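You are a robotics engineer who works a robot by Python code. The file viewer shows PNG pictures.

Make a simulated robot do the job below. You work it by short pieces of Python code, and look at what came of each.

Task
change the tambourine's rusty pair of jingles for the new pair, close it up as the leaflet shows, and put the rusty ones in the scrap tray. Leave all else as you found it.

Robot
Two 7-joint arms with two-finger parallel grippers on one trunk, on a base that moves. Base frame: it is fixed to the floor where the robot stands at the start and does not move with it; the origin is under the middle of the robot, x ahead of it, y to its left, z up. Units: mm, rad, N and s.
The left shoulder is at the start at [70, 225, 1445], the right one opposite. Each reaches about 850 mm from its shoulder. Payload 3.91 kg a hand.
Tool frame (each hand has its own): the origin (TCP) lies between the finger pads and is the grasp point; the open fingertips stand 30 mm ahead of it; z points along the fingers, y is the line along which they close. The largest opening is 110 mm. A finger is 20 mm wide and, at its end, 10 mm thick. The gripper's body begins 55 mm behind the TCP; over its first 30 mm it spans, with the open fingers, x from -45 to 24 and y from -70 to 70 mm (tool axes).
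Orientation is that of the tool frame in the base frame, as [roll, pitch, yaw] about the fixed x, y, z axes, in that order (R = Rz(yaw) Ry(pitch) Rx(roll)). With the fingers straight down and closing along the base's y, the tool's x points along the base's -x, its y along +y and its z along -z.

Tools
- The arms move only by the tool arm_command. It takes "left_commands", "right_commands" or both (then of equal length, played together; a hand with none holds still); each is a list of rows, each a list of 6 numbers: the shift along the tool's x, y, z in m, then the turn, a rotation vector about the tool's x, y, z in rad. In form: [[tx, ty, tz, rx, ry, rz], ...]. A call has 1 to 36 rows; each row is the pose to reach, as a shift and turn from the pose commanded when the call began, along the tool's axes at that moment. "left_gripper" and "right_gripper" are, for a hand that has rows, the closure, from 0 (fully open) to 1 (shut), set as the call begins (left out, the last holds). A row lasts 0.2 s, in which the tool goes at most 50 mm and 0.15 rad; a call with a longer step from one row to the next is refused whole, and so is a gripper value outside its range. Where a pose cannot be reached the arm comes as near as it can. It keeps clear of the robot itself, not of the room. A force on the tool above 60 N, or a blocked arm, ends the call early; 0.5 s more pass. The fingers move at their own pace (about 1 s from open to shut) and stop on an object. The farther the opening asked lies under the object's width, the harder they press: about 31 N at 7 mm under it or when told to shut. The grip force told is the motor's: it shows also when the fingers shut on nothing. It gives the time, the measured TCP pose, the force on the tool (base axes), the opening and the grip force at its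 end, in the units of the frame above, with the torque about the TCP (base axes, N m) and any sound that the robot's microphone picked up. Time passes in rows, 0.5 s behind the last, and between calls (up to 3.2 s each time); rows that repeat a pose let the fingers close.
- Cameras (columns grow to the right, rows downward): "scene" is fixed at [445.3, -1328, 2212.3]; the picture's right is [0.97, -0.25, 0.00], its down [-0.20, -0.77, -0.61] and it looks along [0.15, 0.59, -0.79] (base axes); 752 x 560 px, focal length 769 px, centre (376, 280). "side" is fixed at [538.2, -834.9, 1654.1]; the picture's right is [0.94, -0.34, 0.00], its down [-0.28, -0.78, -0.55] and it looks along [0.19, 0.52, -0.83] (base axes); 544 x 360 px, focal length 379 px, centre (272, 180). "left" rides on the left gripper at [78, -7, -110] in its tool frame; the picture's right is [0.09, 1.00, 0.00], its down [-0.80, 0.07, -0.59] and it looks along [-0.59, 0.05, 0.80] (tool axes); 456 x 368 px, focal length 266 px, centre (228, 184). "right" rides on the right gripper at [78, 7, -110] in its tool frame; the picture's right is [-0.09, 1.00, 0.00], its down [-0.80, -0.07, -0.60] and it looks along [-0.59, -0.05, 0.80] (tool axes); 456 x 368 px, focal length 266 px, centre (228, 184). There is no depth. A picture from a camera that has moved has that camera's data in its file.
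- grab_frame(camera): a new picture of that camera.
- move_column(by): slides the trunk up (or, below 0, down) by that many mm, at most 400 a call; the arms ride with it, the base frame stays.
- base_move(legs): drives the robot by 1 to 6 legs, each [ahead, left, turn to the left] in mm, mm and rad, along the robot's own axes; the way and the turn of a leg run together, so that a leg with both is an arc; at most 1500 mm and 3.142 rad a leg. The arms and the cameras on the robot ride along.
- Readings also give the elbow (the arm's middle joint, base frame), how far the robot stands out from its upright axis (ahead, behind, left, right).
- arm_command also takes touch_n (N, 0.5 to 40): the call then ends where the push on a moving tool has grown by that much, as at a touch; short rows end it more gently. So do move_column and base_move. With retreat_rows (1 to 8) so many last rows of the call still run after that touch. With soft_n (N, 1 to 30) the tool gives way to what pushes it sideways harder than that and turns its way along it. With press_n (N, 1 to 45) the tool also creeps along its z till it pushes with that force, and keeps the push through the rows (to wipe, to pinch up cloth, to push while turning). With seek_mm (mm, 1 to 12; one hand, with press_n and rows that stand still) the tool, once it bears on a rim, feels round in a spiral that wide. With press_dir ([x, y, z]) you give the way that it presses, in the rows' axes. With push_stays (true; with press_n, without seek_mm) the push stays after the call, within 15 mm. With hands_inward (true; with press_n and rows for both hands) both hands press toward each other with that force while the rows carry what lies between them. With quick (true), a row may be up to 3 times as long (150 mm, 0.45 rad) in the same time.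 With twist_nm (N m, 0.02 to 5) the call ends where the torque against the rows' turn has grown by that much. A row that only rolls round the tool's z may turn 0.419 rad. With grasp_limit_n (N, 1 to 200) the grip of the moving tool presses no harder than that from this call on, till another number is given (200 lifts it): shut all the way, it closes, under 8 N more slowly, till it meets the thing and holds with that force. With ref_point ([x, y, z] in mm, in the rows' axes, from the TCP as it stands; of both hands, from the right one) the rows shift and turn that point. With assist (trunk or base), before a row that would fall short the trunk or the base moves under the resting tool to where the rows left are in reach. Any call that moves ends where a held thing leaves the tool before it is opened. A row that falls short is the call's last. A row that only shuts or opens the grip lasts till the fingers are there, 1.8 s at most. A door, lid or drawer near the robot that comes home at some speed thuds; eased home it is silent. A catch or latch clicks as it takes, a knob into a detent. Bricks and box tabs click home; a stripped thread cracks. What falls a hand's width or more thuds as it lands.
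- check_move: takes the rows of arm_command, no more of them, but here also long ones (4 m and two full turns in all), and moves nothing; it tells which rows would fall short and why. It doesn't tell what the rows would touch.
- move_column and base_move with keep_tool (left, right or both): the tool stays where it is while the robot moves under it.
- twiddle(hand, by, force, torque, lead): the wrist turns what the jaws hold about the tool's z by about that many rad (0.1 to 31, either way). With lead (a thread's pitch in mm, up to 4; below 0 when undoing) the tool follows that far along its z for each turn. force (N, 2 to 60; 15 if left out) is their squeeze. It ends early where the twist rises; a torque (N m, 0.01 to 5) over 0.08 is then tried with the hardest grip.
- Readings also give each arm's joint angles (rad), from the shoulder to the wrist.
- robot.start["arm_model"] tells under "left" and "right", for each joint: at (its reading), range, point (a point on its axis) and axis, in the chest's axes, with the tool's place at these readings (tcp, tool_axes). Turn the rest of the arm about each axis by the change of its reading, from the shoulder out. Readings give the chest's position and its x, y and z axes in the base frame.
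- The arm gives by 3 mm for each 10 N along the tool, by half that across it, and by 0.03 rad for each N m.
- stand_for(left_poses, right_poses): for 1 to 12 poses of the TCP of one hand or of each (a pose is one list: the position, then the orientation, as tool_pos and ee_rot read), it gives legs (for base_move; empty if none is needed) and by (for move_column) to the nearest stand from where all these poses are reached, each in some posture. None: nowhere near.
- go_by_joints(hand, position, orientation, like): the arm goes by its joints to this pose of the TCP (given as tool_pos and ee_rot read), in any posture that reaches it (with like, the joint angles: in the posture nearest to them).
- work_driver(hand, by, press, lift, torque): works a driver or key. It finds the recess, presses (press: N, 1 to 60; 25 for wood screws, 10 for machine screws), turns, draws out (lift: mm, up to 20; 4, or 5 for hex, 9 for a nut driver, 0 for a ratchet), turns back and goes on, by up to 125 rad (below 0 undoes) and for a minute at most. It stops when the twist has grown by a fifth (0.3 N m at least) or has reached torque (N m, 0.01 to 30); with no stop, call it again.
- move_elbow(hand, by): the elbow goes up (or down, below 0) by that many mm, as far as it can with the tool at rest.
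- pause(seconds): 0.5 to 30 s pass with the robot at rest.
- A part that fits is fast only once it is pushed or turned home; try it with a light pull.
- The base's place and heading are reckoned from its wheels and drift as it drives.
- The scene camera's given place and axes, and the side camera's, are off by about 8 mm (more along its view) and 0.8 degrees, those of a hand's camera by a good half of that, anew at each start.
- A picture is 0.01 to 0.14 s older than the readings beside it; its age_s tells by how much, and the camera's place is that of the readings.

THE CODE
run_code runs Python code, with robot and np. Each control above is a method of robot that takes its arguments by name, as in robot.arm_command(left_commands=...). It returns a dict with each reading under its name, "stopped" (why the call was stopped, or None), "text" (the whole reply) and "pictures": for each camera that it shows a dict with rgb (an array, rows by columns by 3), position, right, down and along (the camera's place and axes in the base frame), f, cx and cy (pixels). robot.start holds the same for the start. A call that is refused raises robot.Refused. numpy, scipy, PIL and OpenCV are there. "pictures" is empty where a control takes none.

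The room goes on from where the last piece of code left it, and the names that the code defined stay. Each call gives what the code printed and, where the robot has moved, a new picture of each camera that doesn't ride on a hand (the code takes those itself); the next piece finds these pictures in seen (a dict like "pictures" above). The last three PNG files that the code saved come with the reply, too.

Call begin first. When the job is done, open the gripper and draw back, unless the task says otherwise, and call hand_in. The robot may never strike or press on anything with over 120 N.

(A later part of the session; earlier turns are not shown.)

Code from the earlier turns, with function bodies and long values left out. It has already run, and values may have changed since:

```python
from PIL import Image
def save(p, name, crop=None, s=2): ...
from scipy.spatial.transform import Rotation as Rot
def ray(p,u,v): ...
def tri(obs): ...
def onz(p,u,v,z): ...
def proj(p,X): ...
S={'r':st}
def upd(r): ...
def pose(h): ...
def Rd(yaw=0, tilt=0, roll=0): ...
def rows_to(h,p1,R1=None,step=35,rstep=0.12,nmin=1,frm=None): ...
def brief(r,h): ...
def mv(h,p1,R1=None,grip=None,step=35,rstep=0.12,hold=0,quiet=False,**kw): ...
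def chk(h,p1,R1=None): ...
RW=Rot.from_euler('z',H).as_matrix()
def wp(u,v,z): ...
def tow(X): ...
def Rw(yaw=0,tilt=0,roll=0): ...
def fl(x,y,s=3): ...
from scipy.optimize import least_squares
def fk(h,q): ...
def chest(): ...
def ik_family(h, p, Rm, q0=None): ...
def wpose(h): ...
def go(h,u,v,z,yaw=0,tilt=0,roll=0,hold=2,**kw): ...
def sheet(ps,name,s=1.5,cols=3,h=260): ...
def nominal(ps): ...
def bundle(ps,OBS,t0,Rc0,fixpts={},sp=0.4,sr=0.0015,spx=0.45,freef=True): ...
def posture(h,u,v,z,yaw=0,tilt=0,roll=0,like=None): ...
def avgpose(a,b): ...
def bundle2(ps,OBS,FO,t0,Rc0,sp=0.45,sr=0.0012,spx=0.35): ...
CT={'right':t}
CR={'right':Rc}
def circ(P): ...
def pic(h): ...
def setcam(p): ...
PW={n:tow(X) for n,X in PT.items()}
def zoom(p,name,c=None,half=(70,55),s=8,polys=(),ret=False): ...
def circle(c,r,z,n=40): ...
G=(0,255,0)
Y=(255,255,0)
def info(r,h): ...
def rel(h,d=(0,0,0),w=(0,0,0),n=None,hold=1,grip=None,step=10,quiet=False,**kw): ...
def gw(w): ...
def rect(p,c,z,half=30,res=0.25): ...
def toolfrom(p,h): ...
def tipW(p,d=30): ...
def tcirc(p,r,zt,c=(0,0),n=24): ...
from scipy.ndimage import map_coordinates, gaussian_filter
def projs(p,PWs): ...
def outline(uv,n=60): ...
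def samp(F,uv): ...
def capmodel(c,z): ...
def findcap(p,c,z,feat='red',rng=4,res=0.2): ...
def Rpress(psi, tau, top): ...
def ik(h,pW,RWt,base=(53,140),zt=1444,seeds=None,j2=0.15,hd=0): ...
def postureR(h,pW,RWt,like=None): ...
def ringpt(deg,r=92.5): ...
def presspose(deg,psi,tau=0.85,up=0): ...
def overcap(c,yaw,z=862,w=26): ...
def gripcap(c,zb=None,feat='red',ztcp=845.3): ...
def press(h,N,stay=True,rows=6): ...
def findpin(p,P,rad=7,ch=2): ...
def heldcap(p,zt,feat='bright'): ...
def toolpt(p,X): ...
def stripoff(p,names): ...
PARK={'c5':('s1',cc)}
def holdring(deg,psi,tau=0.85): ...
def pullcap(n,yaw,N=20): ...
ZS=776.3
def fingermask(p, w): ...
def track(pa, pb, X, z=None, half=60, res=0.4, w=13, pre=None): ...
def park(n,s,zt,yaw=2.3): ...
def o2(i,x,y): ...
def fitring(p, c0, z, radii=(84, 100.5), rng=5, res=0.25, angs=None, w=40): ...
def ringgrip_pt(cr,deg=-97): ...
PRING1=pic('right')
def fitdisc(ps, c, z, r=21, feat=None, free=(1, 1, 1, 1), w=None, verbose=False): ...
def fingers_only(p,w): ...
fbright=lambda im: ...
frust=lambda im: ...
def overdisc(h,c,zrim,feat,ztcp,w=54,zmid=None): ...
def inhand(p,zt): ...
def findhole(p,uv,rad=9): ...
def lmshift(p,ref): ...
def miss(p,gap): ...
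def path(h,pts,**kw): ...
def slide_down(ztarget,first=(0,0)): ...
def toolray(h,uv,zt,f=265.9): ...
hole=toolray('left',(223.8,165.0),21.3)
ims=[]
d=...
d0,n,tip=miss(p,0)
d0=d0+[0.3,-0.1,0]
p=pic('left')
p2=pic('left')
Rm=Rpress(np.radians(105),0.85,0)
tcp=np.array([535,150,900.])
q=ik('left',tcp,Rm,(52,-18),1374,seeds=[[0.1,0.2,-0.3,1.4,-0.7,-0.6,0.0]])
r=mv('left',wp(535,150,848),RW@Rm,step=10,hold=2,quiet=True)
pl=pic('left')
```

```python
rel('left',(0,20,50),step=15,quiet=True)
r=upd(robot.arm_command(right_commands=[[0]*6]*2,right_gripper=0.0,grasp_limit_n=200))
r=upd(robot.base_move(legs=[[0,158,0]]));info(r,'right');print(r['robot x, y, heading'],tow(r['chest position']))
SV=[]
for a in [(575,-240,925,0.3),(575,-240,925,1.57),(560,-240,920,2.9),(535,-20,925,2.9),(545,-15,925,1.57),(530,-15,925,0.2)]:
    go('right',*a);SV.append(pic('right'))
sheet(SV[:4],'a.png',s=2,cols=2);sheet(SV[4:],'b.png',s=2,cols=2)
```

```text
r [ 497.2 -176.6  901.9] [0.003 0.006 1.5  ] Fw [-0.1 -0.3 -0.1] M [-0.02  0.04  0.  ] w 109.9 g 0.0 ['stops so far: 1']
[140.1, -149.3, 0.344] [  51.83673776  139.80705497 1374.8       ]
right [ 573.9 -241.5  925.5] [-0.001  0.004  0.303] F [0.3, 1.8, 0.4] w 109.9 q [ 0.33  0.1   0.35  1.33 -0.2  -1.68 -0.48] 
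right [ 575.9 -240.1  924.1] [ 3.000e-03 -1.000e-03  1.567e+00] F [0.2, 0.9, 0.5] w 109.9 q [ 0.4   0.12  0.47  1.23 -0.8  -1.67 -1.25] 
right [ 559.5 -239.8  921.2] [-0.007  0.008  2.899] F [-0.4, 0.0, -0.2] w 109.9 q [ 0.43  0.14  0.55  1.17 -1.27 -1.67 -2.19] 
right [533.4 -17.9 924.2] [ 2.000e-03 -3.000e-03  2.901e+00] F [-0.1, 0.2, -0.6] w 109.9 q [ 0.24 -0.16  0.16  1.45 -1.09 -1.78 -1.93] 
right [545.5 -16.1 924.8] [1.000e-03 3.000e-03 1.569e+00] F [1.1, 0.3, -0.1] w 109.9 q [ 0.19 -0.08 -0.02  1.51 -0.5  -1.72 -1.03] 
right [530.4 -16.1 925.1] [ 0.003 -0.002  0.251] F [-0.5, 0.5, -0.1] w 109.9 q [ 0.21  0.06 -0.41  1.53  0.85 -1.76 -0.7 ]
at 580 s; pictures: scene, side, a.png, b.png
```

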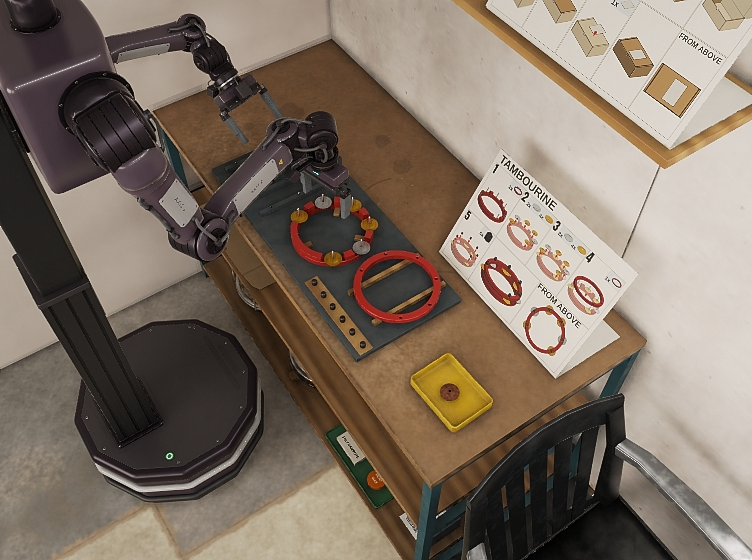

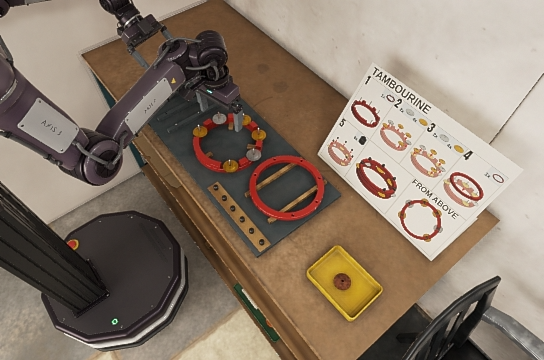

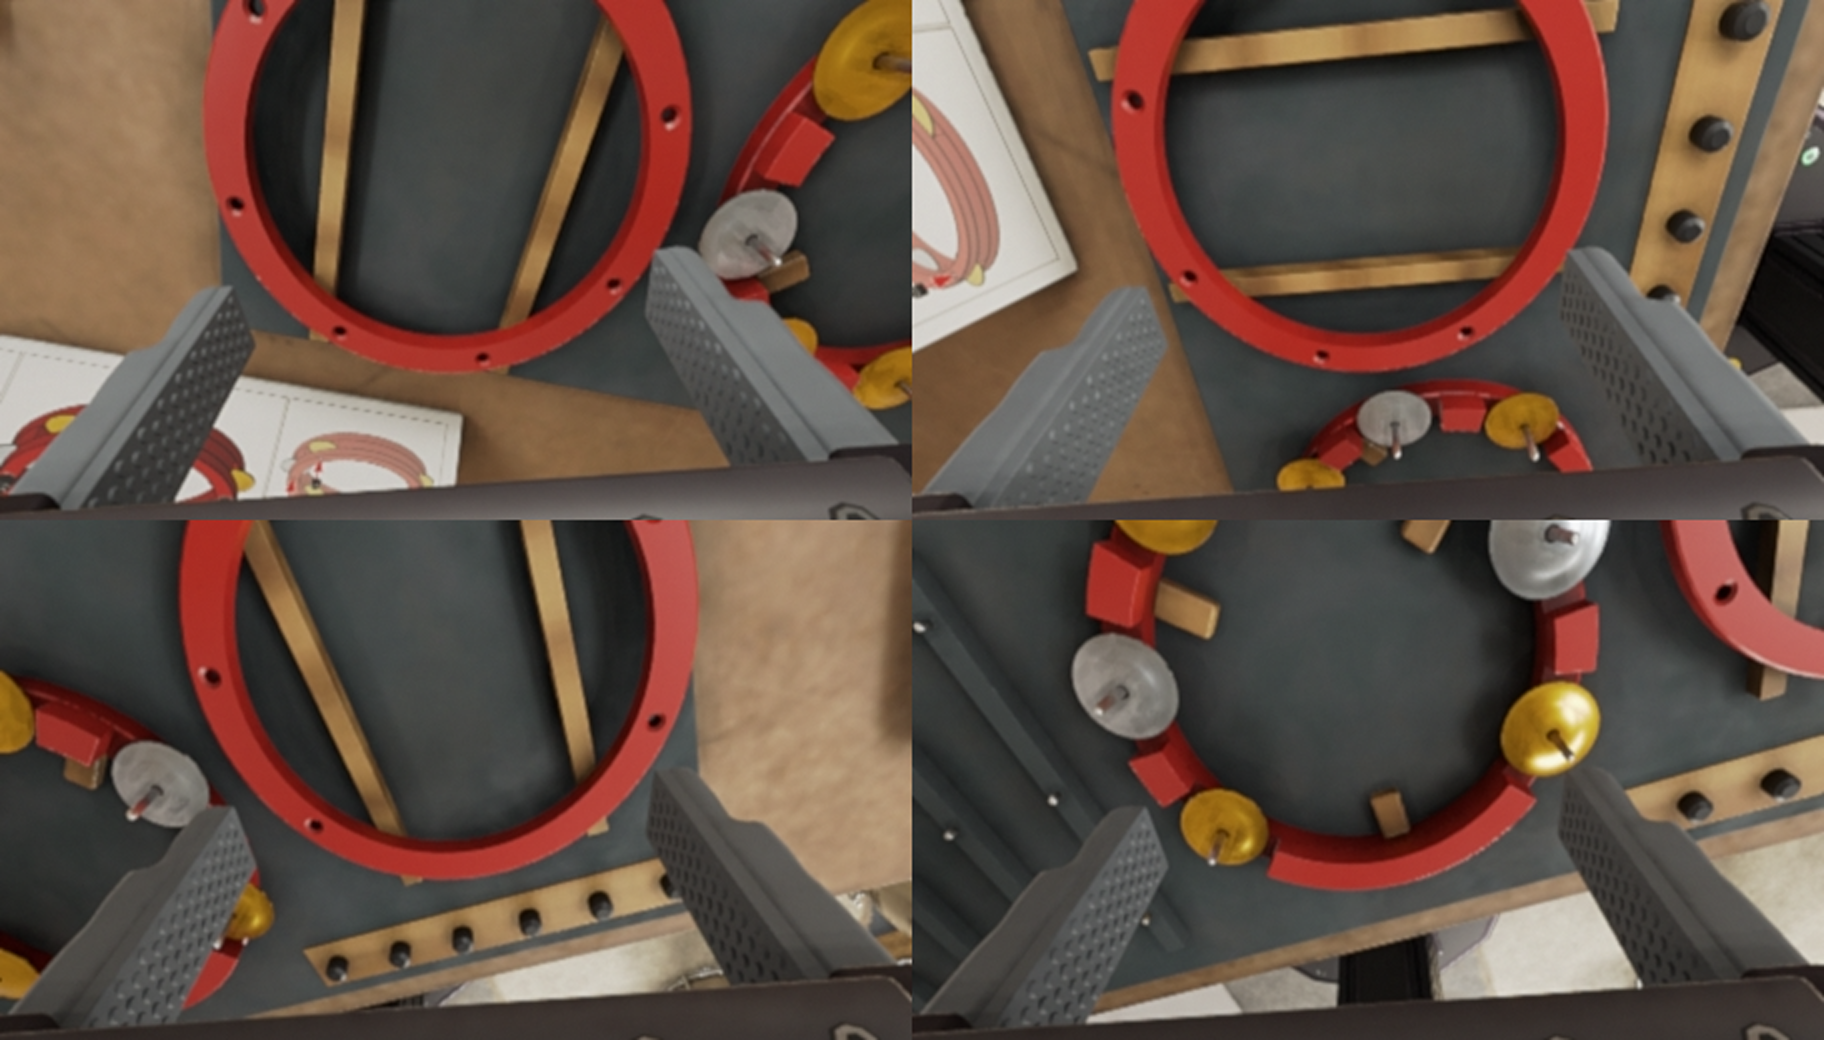

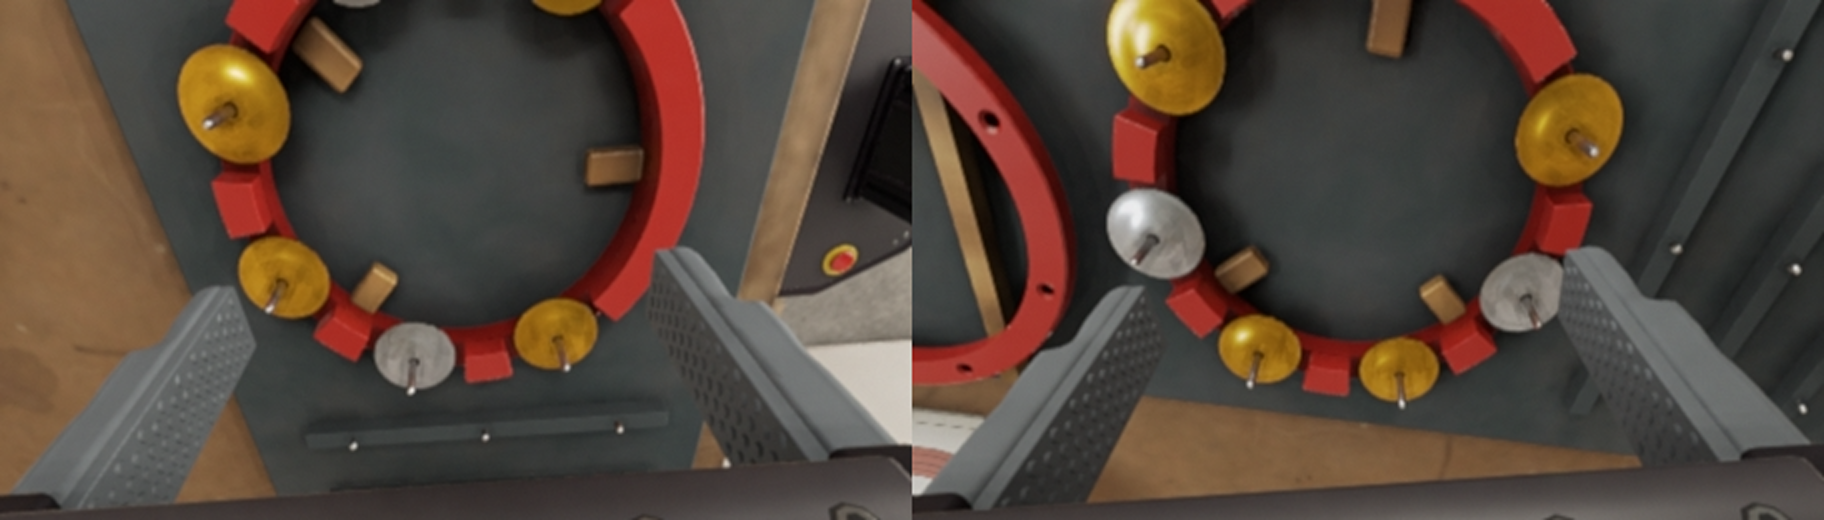

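```python
rawS={0:dict(h1=(255,7),h2=(236,204),h3=(339,331),h4=(483,358),h5=(614,285),h6=(670,116),p2=(776,262)),
1:dict(h3=(1133,100),h4=(1188,277),h5=(1322,356),h6=(1465,332),p2=(1397,455),p1=(1534,457)),
2:dict(h5=(212,677),h6=(315,825),h1=(656,722),p2=(134,816)),
3:dict(h6=(1724,591),p2=(1571,537),p5=(1101,709),p6=(1213,861),p1=(1569,758),k1m=(1053,799),k1f=(920,626)),
4:dict(p3=(208,124),p4=(270,308),p5=(411,390),p6=(566,367),k1f=(353,445),k1m=(486,436),k1n=(620,428)),
5:dict(h6=(990,120),h5=(1046,289),h4=(965,368),p1=(1142,62),p2=(1135,260),p3=(1252,383),p4=(1402,403),p5=(1535,324),p6=(1593,151),k1n=(1786,54),k1m=(1676,247))}
OS=[(i,n,np.array([(x%912)/2,(y%520)/2])) for i,d in rawS.items() for n,(x,y) in d.items()]
def pattern(c,a,z,r=92.4,step=48.15):
    an=np.radians(a+(np.arange(6)-2.5)*step);return np.c_[c[0]+r*np.cos(an),c[1]+r*np.sin(an),np.full(6,z)]
def fitpat(ps,OS):
    N=len(ps)
    def f(x,full=False):
        Pp=pattern(x[0:2],x[2],x[3],x[8],x[9]);Ph=pattern(x[4:6],x[6],x[7],x[8],x[9]);K=dict(zip(('k1n','k1m','k1f'),x[10:19].reshape(3,3)));dp=x[19:].reshape(N,6);e=[]
        for i,n,uv in OS:
            X=Pp[int(n[1])-1] if n[0]=='p' else Ph[int(n[1])-1] if n[0]=='h' else K[n]
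            tp,tR=ps[i]['tool'];tR=tR@Rot.from_rotvec(dp[i,3:]).as_matrix();q=(tR@CR['right']).T@(wp(*X)-tp-dp[i,:3]-tR@CT['right'])
            e.append(q[:2]/q[2]*265.9+[228,184]-uv)
        e=np.array(e)
        if full:return Pp,Ph,K,e,dp
        return np.r_[e.ravel()/0.4,dp[:,:3].ravel()/0.6,dp[:,3:].ravel()/0.001]
    x0=np.r_[543,-16,-0.8,823,576,-243,-0.8,795,92.4,48.15,PW['k1n'],PW['k1m'],PW['k1f'],np.zeros(6*N)]
    s=least_squares(f,x0,loss='soft_l1',x_scale='jac');cov=np.linalg.inv(s.jac.T@s.jac)
    print(s.x[:10].round(2),'sd',np.sqrt(np.diag(cov))[:10].round(2));return s.x,f(s.x,True)
xs,(Pp,Ph,KK,e,dps)=fitpat(SV,OS);print(e.std(),Pp.round(1),Ph.round(1),KK,dps[:,:3].round(1),sep='\n')
```

```text
[ 5.4211e+02 -1.5080e+01 -9.8000e-01  8.2203e+02  5.7403e+02 -2.4190e+02
 -7.9000e-01  7.9838e+02  9.1760e+01  4.8000e+01] sd [0.34 0.45 0.09 0.57 0.36 0.35 0.08 0.61 0.22 0.05]
0.3401364095941562
[[ 494.9  -93.7  822. ]
 [ 569.  -102.8  822. ]
 [ 625.3  -53.8  822. ]
 [ 626.6   20.8  822. ]
 [ 571.9   71.7  822. ]
 [ 497.6   65.2  822. ]]
[[ 527.1 -320.7  798.4]
 [ 601.2 -329.5  798.4]
 [ 657.3 -280.4  798.4]
 [ 658.4 -205.7  798.4]
 [ 603.6 -155.   798.4]
 [ 529.2 -161.8  798.4]]
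{'k1n': array([458.36414733, 137.82662748, 790.62818626]), 'k1m': array([538.21584358, 136.16087753, 791.02791606]), 'k1f': array([618.78459204, 135.74031382, 791.37965898])}
[[-0.4 -0.2  0.3]
 [-0.3 -0.  -0.3]
 [ 0.2  0.4 -0.1]
 [ 0.6 -0.2 -0.1]
 [ 0.  -0.2 -0. ]
 [-0.   0.3  0.2]]
at 580 s; pictures: none, as the robot has not moved
```

```python
CH=xs[4:6].copy();AH=xs[6];CP=xs[0:2].copy();AP=xs[2];ZH=798.4
gd=AH-96.0;gy=np.radians(gd+270)
go('right',540,-100,915,yaw=1.2,hold=0)
g0=ringgrip_pt(CH,gd)
go('right',560,-250,900,yaw=2.2,hold=0,grip=gw(40))
go('right',*g0,856,yaw=gy,hold=2,step=20)
for zt in (835,818.8,818.8):
    p=pic('right');cr,s_,n=fitring(p,CH,ZH,rng=3.5,w=40);d=np.r_[ringgrip_pt(cr,gd)-tipW(p)[:2],zt-tow(p['tool'][0])[2]];print(cr,round(s_),n,d.round(1))
    if np.abs(d).max()>0.7:rel('right',d*0.9,step=4,grip=gw(32),quiet=True,touch_n=4)
pa=pic('right')
r=rel('right',grip=1.0,hold=2)
pb=pic('right')
sheet([pa,pb],'a.png',s=2,cols=2)
```

```text
right [ 541.3 -102.   914.3] [ 0.005 -0.004  1.208] F [0.4, 0.0, -0.2] w 109.9 q [ 0.15  0.03 -0.05  1.54  0.32 -1.7  -1.48] 
right [ 558.1 -248.1  900.2] [1.000e-03 3.000e-03 2.197e+00] F [0.8, 0.2, 1.0] w 39.8 q [ 0.28  0.11  0.39  1.32 -0.28 -1.61 -2.32] 
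right [ 565.5 -335.9  859.5] [2.000e-03 1.000e-03 3.021e+00] F [-0.4, -0.1, 0.7] w 39.8 q [ 0.46  0.4   0.35  0.81 -0.79 -1.31 -2.75] 
[ 574.02584314 -241.4013587 ] 65 32 [ -2.4   2.9 -23.4]
[ 573.27584314 -241.6513587 ] 77 23 [  0.6  -0.4 -17. ]
[ 573.52584314 -242.4013587 ] 80 21 [ 0.4 -0.3 -2.8]
r [ 562.5 -331.7  817.4] [-1.000e-03 -0.000e+00  3.021e+00] Fw [-0.2 -0.   0.6] M [ 0.07  0.07 -0.05] w 16.8 g 30.8 ['stops so far: 1']
at 592 s; pictures: scene, side, a.png
```

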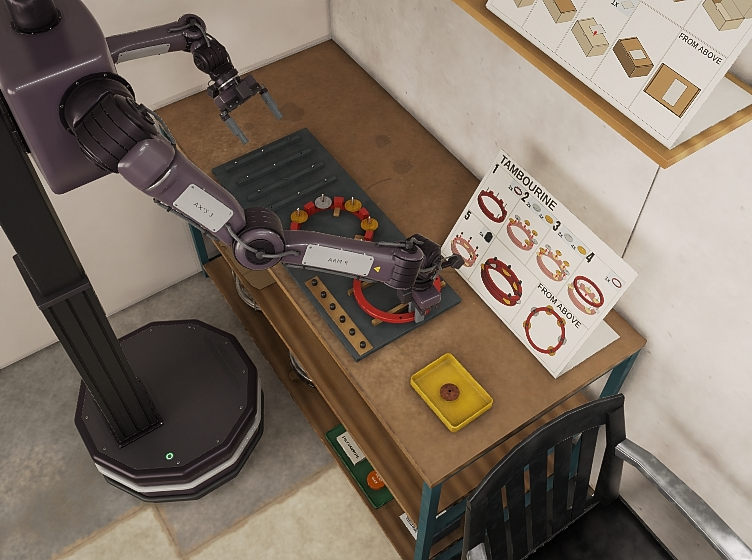

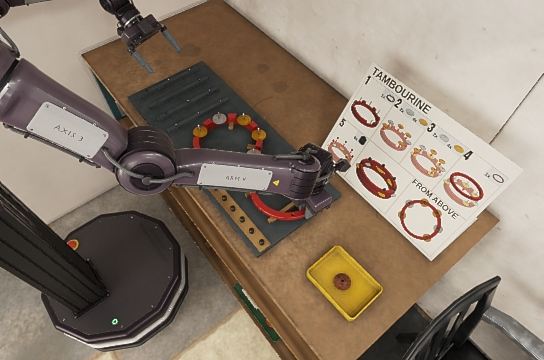

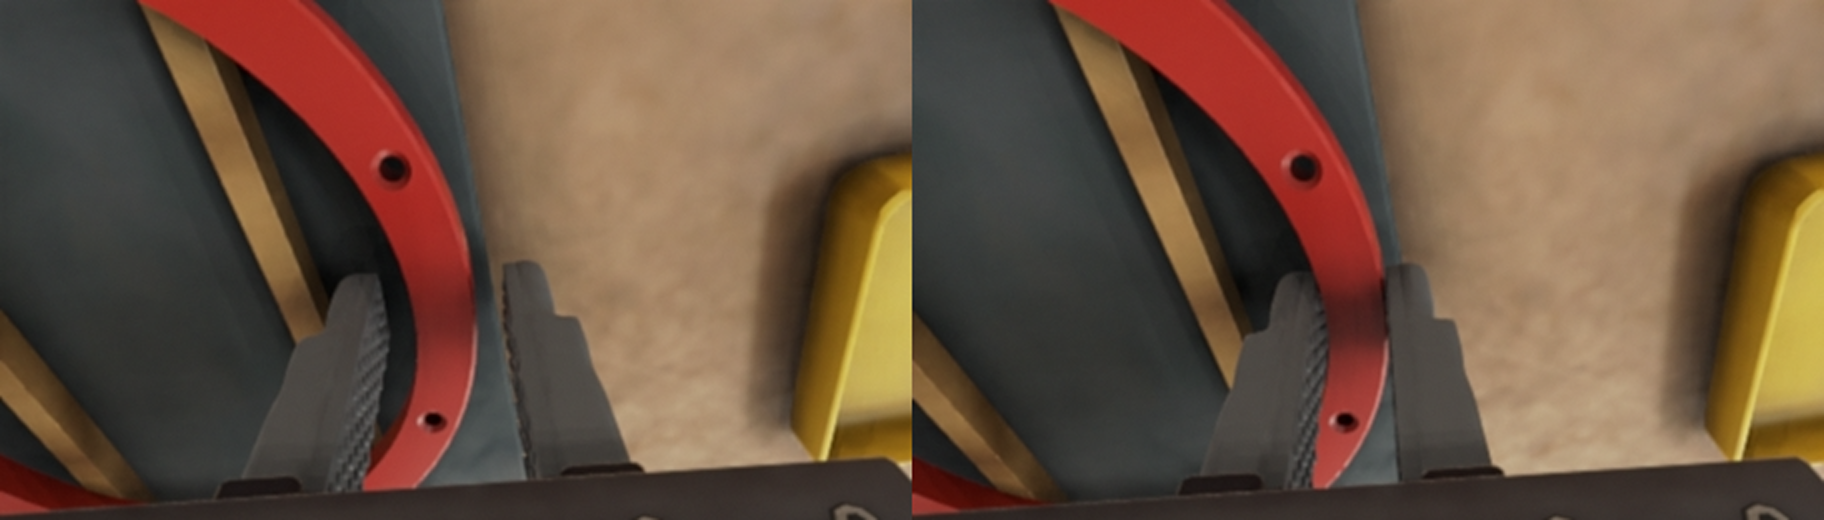

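```python
def holecentre(p,uv,rad=5):
    F=gaussian_filter(p['rgb'][...,0].astype(float),0.5);yy,xx=np.mgrid[:F.shape[0],:F.shape[1]]+0.5
    for it in range(3):
        d2=(xx-uv[0])**2+(yy-uv[1])**2;bg=np.median(F[(d2>(rad+3)**2)&(d2<(rad+5)**2)]);lo=F[d2<rad**2].min()
        w=np.clip((bg-F)/(bg-lo)-0.5,0,0.3)*(d2<(rad+2)**2);uv=np.array([(w*xx).sum(),(w*yy).sum()])/w.sum()
    return uv
for q in(pa,pb):print([tow(onz(q,*holecentre(q,uv),ZH)).round(1) for uv in((216.5,210),(195.5,84))],tow(q['tool'][0]).round(1))
print(Ph[:2].round(1))
r=rel('right',(0,0,15),n=8,hold=0,touch_n=6)
r=rel('right',(0,0,48),step=10,hold=0,quiet=True)
Rm=Rpress(np.radians(100),0.85,0)
r=mv('left',wp(525,175,890),RW@Rm,step=25,hold=0,quiet=True)
r=mv('left',wp(525,150,856),RW@Rm,step=12,hold=1,quiet=True);info(r,'left')
dd=CP-CH
r=rel('right',(dd[0],dd[1],0),w=(0,0,np.radians(AP-AH)),step=18,hold=1)
r=rel('right',(0,0,864-wpose('right')[0][2]),step=4,hold=2,touch_n=3)
p=pic('right');pl=pic('left')
save(np.vstack([PRING1['rgb'][:240],p['rgb'][:240]]),'a.png',s=2.5);save(pl['rgb'][:240][::-1,::-1],'b.png',(90,20,370,170),s=5)
```

```text
[array([ 528.3, -322.1,  798.4]), array([ 601.7, -330.7,  798.4])] [ 562.8 -332.5  818.7]
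[array([ 528.5, -321.8,  798.4]), array([ 601.9, -330.2,  798.4])] [ 562.6 -332.2  817.8]
[[ 527.1 -320.7  798.4]
 [ 601.2 -329.5  798.4]]
r [ 561.3 -332.2  833.7] [0.004 0.    3.021] Fw [-0.3  0.2 -0.8] M [-0.08  0.03  0.01] w 16.8 g 30.9 ['stops so far: 1']
l [524.3 147.5 857.1] [-0.005 -0.85  -1.389] Fw [-0.4 -0.4  0.2] M [ 0.02 -0.02  0.  ] w 109.8 g 0.0 ['stops so far: 1']
r [ 529.  -106.1  881.4] [ 4.00e-03 -1.00e-03  3.02e+00] Fw [ 1.1  0.  -0.8] M [-0.08 -0.01  0.02] w 16.4 g 31.1 ['stops so far: 1']
r [ 529.4 -105.   863.2] [ 2.00e-03 -1.00e-03  3.02e+00] Fw [-0.1  0.  -1.7] M [-0.12  0.03 -0.01] w 16.4 g 30.7 ['stops so far: 1']
at 604 s; pictures: scene, side, a.png, b.png
```

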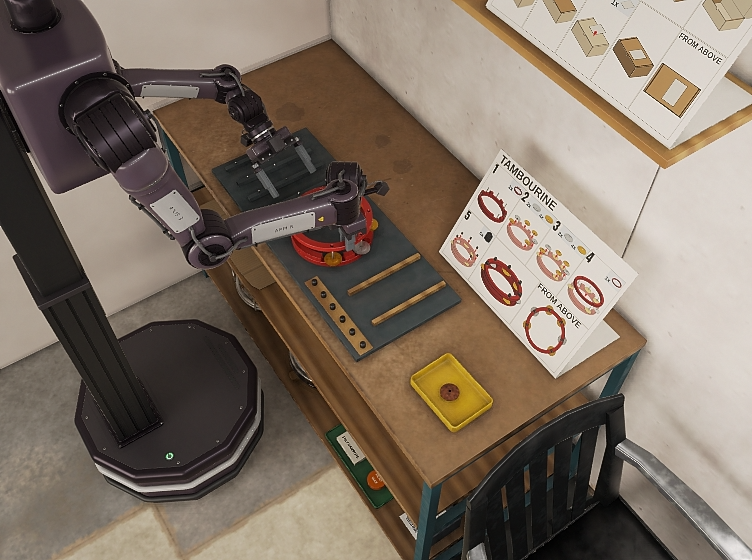

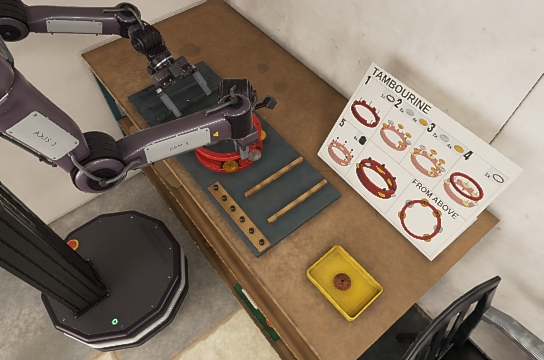

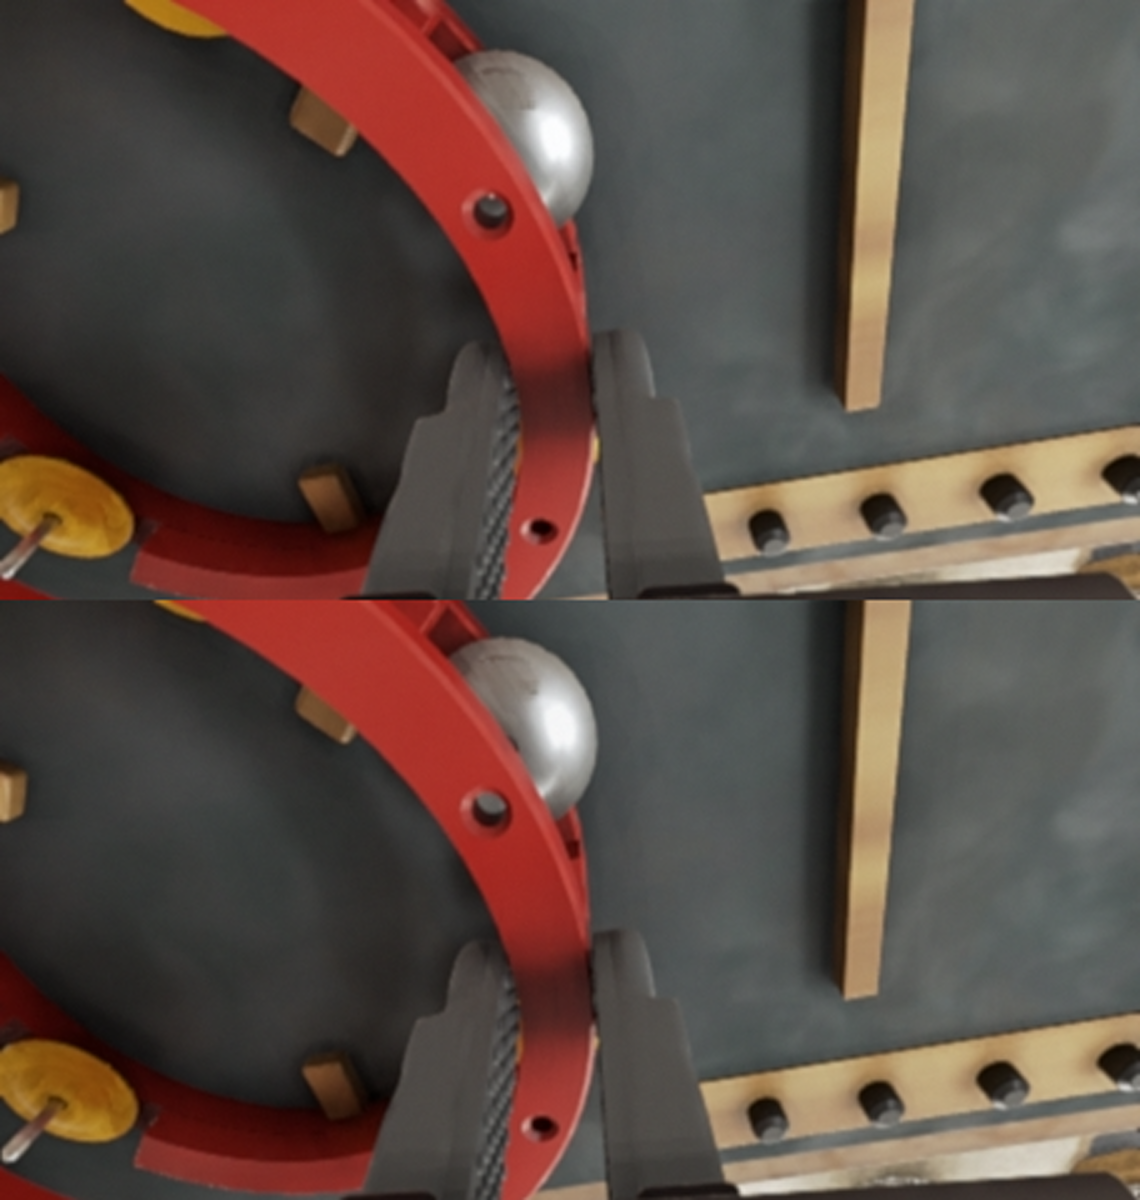

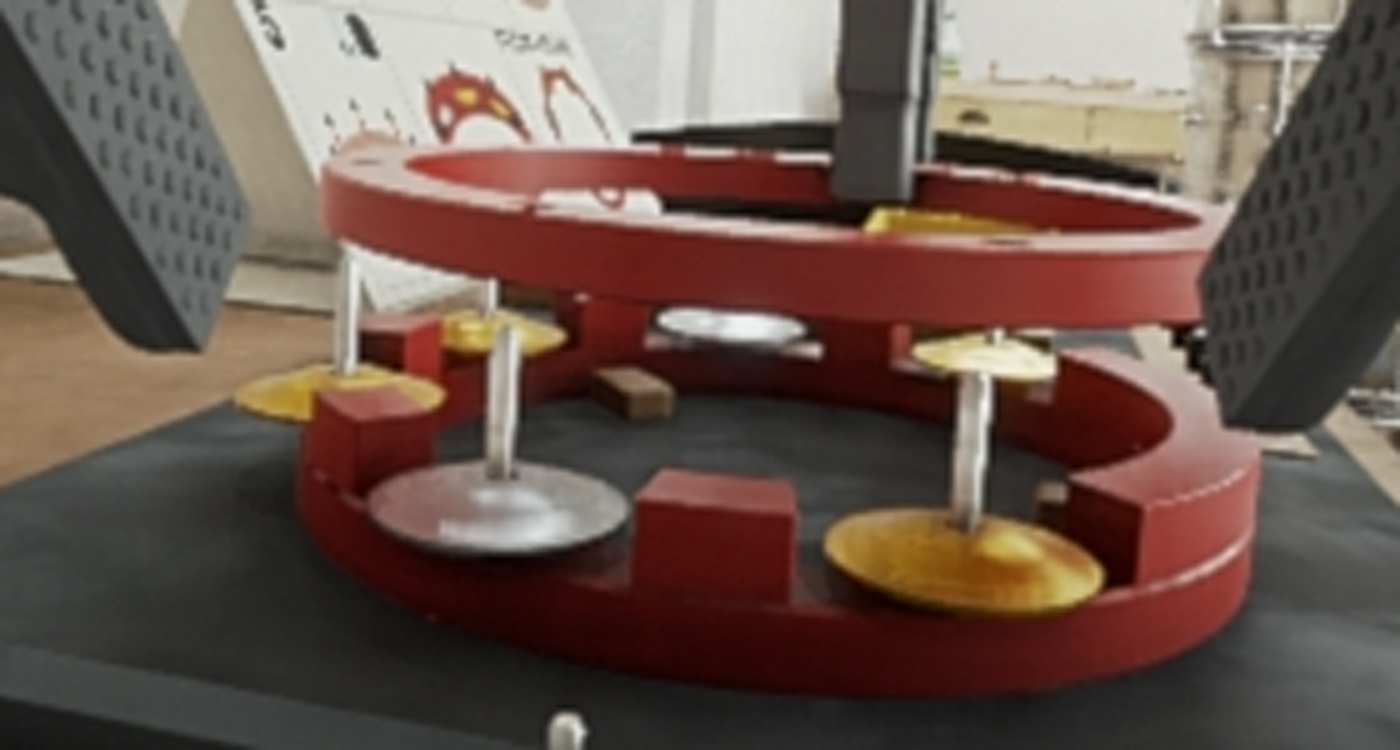

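```python
Rm=Rpress(np.radians(100),0.55,0)
r=mv('left',wp(522,140,868),RW@Rm,step=12,rstep=0.06,hold=2,quiet=True);info(r,'left')
pl=pic('left');p=pic('right')
save(pl['rgb'][:240],'b.png',(90,60,370,220),s=5)
```

```text
l [523.2 138.4 868.4] [ 0.008 -0.554 -1.397] Fw [-0.3  0.4  0.6] M [0.01 0.04 0.04] w 109.8 g 0.0 ['stops so far: 1']
at 606 s; pictures: scene, side, b.png
```

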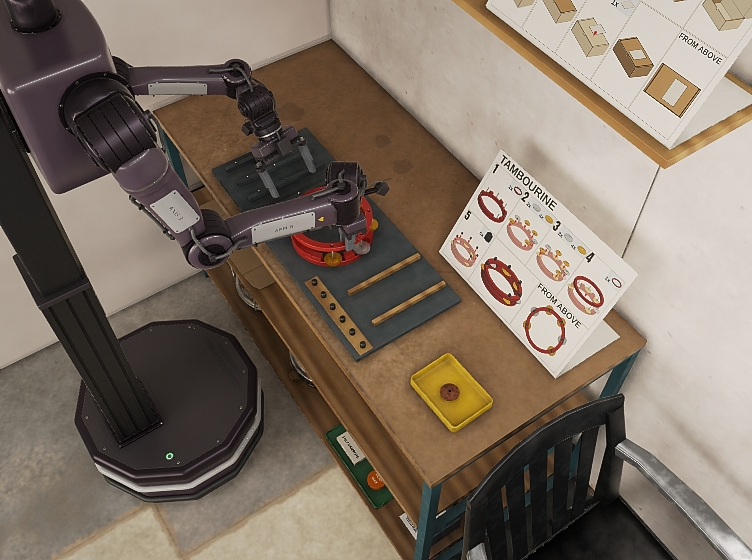

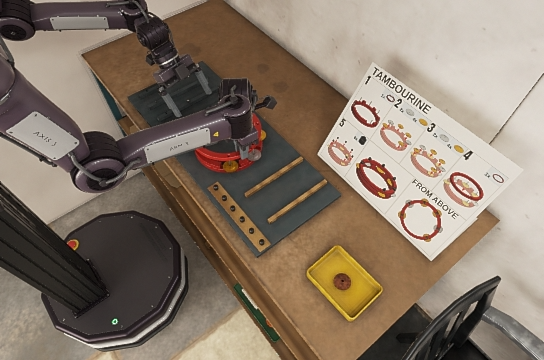

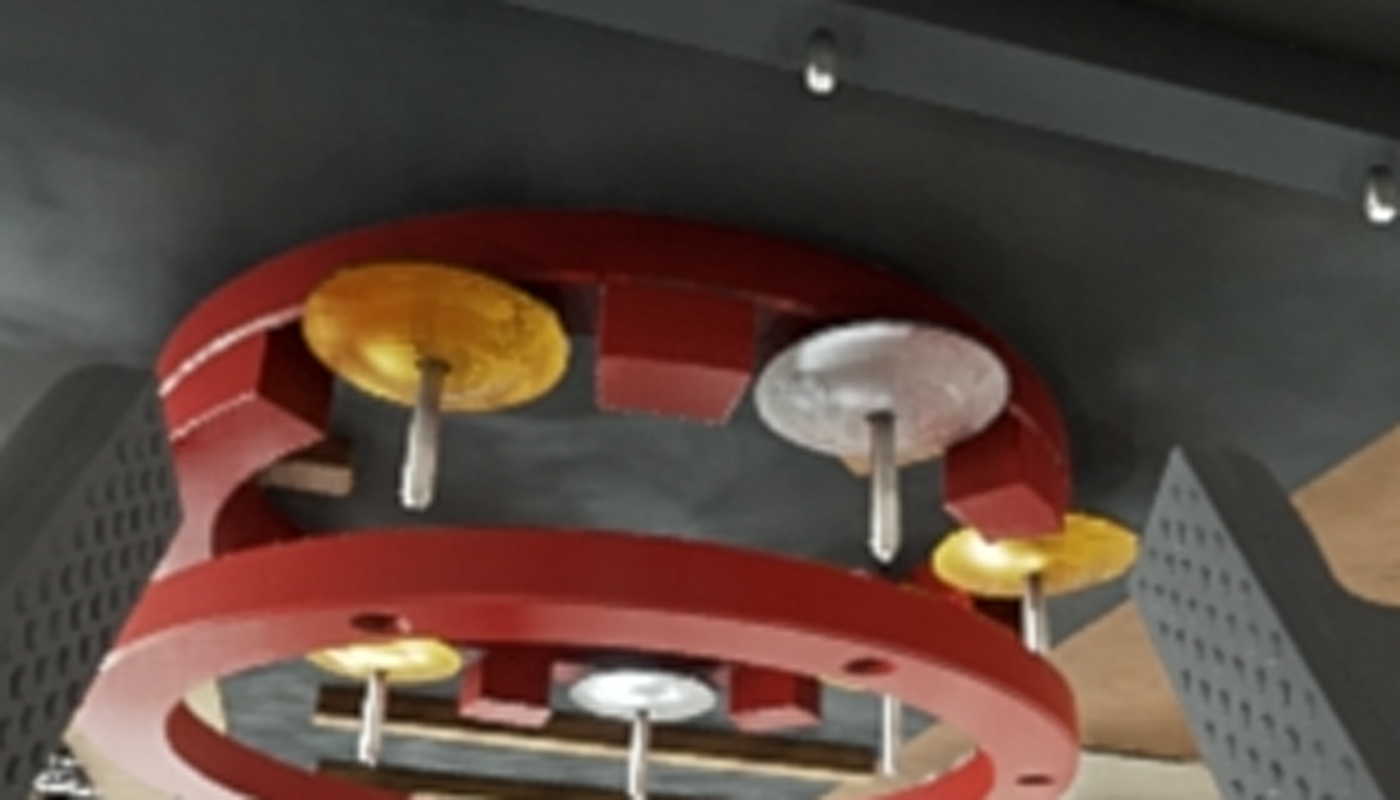

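```python
SVc=[]
for i,q in enumerate(SV):
    q2=dict(q);q2['tool']=(q['tool'][0]+dps[i,:3],q['tool'][1]@Rot.from_rotvec(dps[i,3:]).as_matrix());setcam(q2);SVc.append(q2)
CAPS={}
for n,(s,cc) in PARK.items():
    L_=[]
    for q in SVc:
        uv=projs(q,[(*cc,783)])[0]
        if 14<uv[0]<442 and 12<uv[1]<225 and fingers_only(q,110)[int(uv[1]),int(uv[0])]:
            c_,s_=findcap(q,cc,ZS,rng=5)
            if s_>18:L_.append(c_)
    CAPS[s]=np.mean(L_,0) if L_ else None;print(s,np.round(L_,1).tolist())
def solve_ring(p,pl,Lobs,Robs_extra={}):
    R=dict(h1=holecentre(p,(216.3,210.3)),h2=holecentre(p,(195.3,84)));R.update(Robs_extra)
    capo={}
    for s in('s2','s3','s4'):
        c_,s_=findcap(p,CAPS[s],ZS,rng=4)
        if s_>15:capo[s]=projs(p,[(*c_,783)])[0]
    K={'p%d'%(i+1):Pp[i] for i in range(6)};K.update(KK);K.update({s:np.r_[CAPS[s],783] for s in capo});R.update(capo)
    ztop=tow(p['tool'][0])[2]-19.3
    def holes(x):
        Hh=pattern(x[:2],x[2],x[3],xs[8],xs[9]);Hh[:,2]+=(Hh[:,0]-531)*x[4]+(Hh[:,1]+107)*x[5];return Hh
    def f(x,full=False):
        Hh=holes(x);e=[]
        for q,ob,o in((p,R,x[6:9]),(pl,Lobs,x[9:12])):
            for n,uv in ob.items():
                X=Hh[int(n[1])-1] if n[0]=='h' else K[n];e.append((projs(q,[X-o])[0]-uv)/(0.9 if n[0]=='s' else 0.5))
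        if full:return Hh,np.array(e)
        return np.r_[np.ravel(e),x[6:9]/0.8,x[9:12]/2,(x[3]-x[8]-ztop)/0.7,x[4]/0.01,x[5]/0.015]
    s=least_squares(f,np.r_[CP,AP,ztop,np.zeros(8)],x_scale='jac');Hh,e=f(s.x,True)
    print('x',s.x.round(3),'rms',e.std().round(2));print('pin-hole',(Pp-Hh).round(1).tolist())
    return s.x,Hh
c5=lambda x,y:np.array([90+x/5,60+y/5])
xr_,Hh=solve_ring(p,pl,dict(p6=c5(416,499),p5=c5(884,552),p1=c5(370,758),k1m=c5(820,82),k1f=c5(1381,210),h6=c5(379,624),h5=c5(869,667),h4=c5(1035,779)),dict(p6=np.array([9/2.5,555/2.5])))
```

```text
s1 [[426.4, -118.3]]
s2 [[424.7, -160.2], [424.3, -161.6]]
s3 [[423.7, -200.4], [423.5, -200.2], [423.5, -201.4]]
s4 [[423.5, -241.8], [423.5, -241.8]]
s5 [[422.8, -282.7]]
s6 []
x [ 5.39646e+02 -1.53430e+01 -5.18000e-01  8.43087e+02  5.00000e-03
 -6.00000e-03  7.00000e-02 -6.30000e-02 -7.86000e-01 -1.69500e+00
  2.98800e+00  6.92000e-01] rms 0.89
pin-hole [[1.8, 0.6, -20.8], [1.8, 0.0, -21.2], [2.2, -0.4, -21.2], [2.8, -0.4, -20.8], [3.2, 0.0, -20.2], [3.1, 0.6, -19.9]]
at 606 s; pictures: none, as the robot has not moved
```

```python
r=rel('right',(1.8,0.3,-4.5),w=(0,0,np.radians(AP-xr_[2])),n=3,hold=2,touch_n=3)
pl=pic('left');p=pic('right')
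save(pl['rgb'][:240],'b.png',(90,60,370,220),s=5);save(p['rgb'][:240],'a.png',s=2.5)
```

```text
r [ 530.4 -106.1  858.8] [ 5.000e-03 -2.000e-03  3.012e+00] Fw [ 0.5  0.  -0.6] M [-0.1  -0.01  0.01] w 16.4 g 30.7 ['stops so far: 1']
at 608 s; pictures: scene, side, b.png, a.png
```

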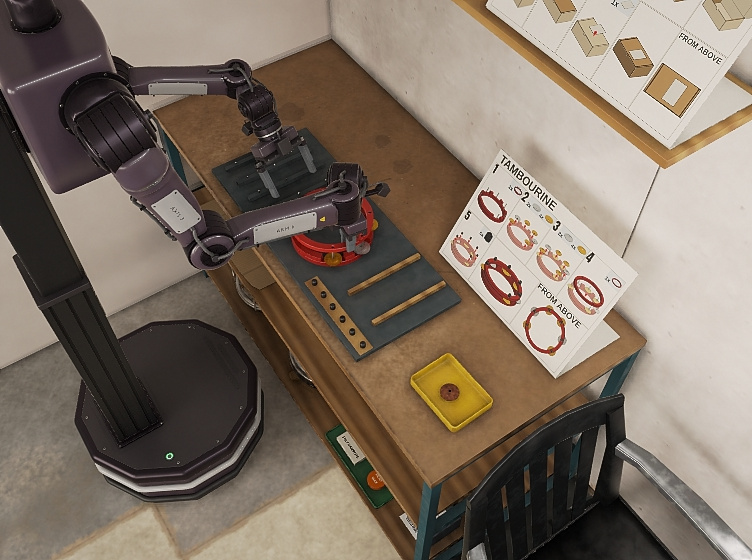

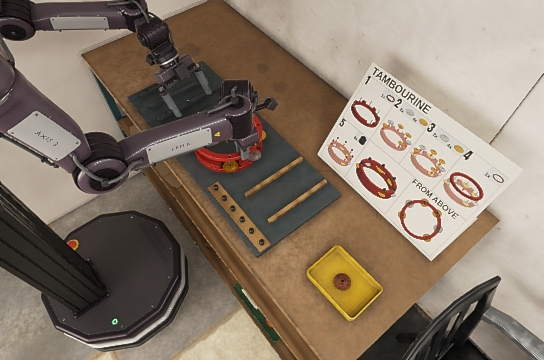

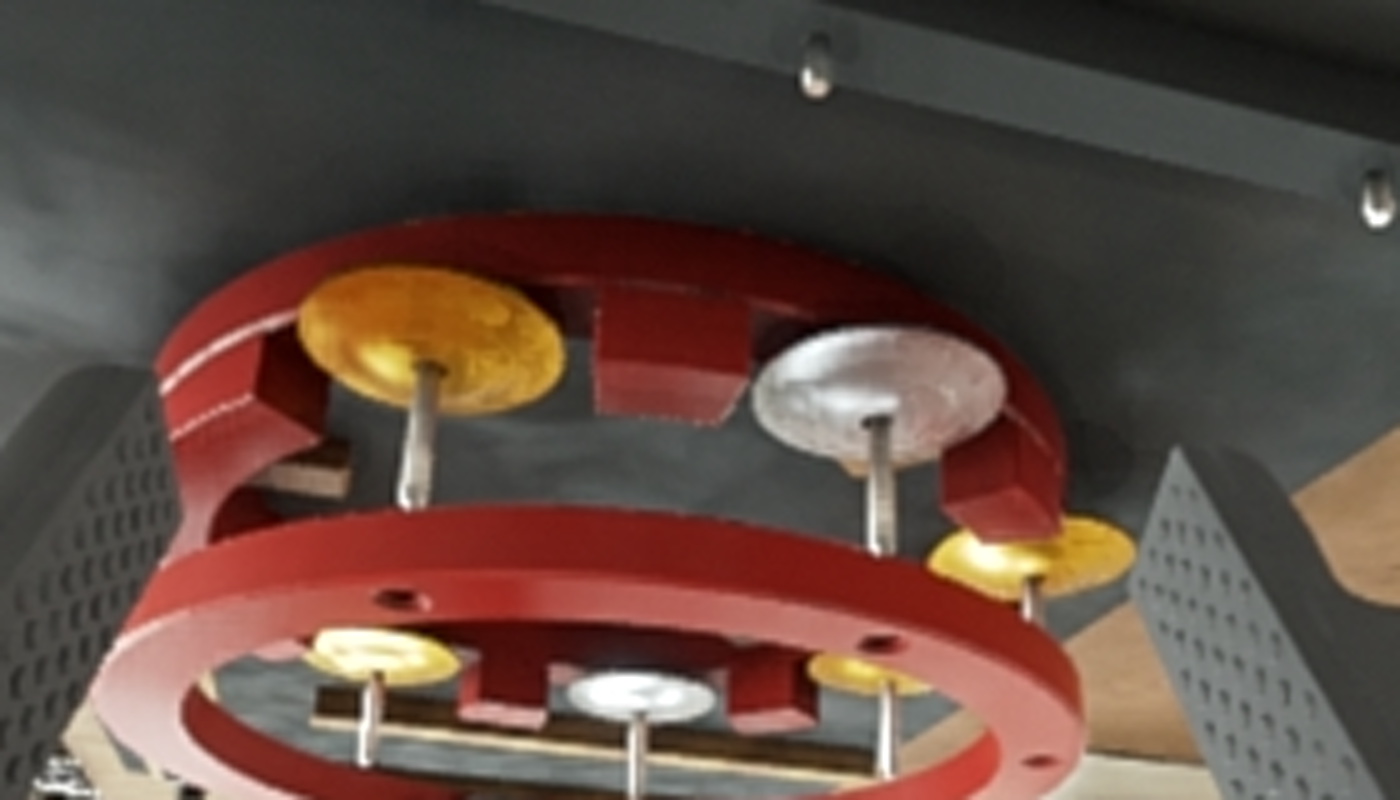

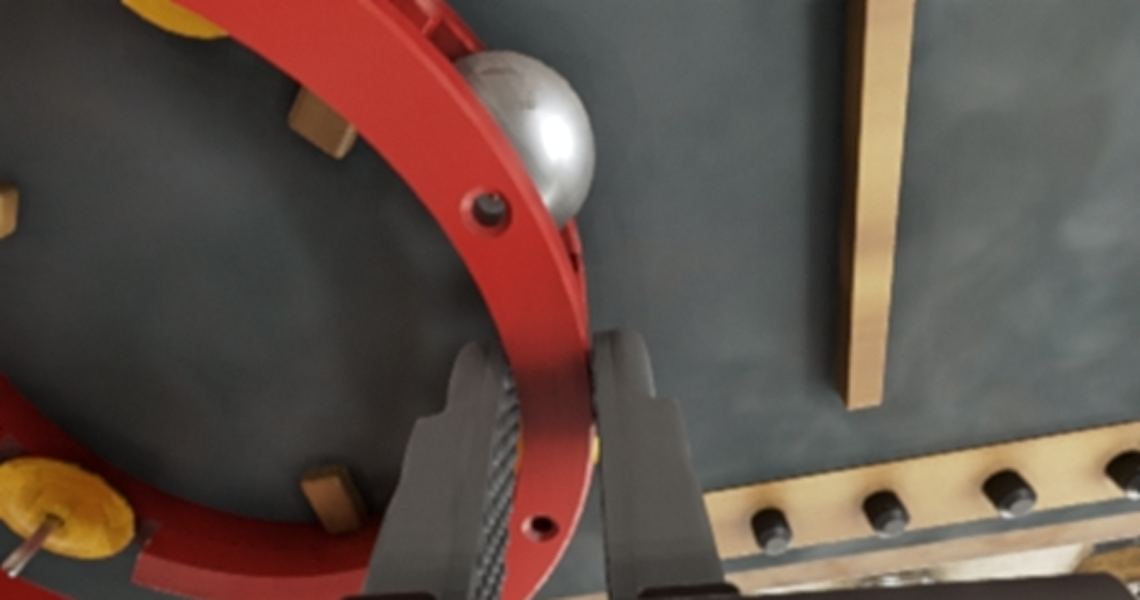

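```python
r=rel('right',(0,-0.4,-15),n=16,hold=0,touch_n=3)
pl=pic('left');p=pic('right')
save(pl['rgb'][:240][::-1,::-1],'b.png',(86,10,366,190),s=4);save(p['rgb'][:240],'a.png',s=2)
```

```text
r [ 532.5 -104.2  854.2] [ 5.000e-03 -2.000e-03  3.014e+00] Fw [ 0.   0.1 -1.7] M [-0.09  0.05 -0.01] w 16.4 g 31.0 ['stops so far: 1', "stopped in row 10 (right hand): the force on the tool changed by as much as was asked; the commanded pose now lies on the row's line, as far along as the tool got"]
at 610 s; pictures: scene, side, b.png, a.png
```

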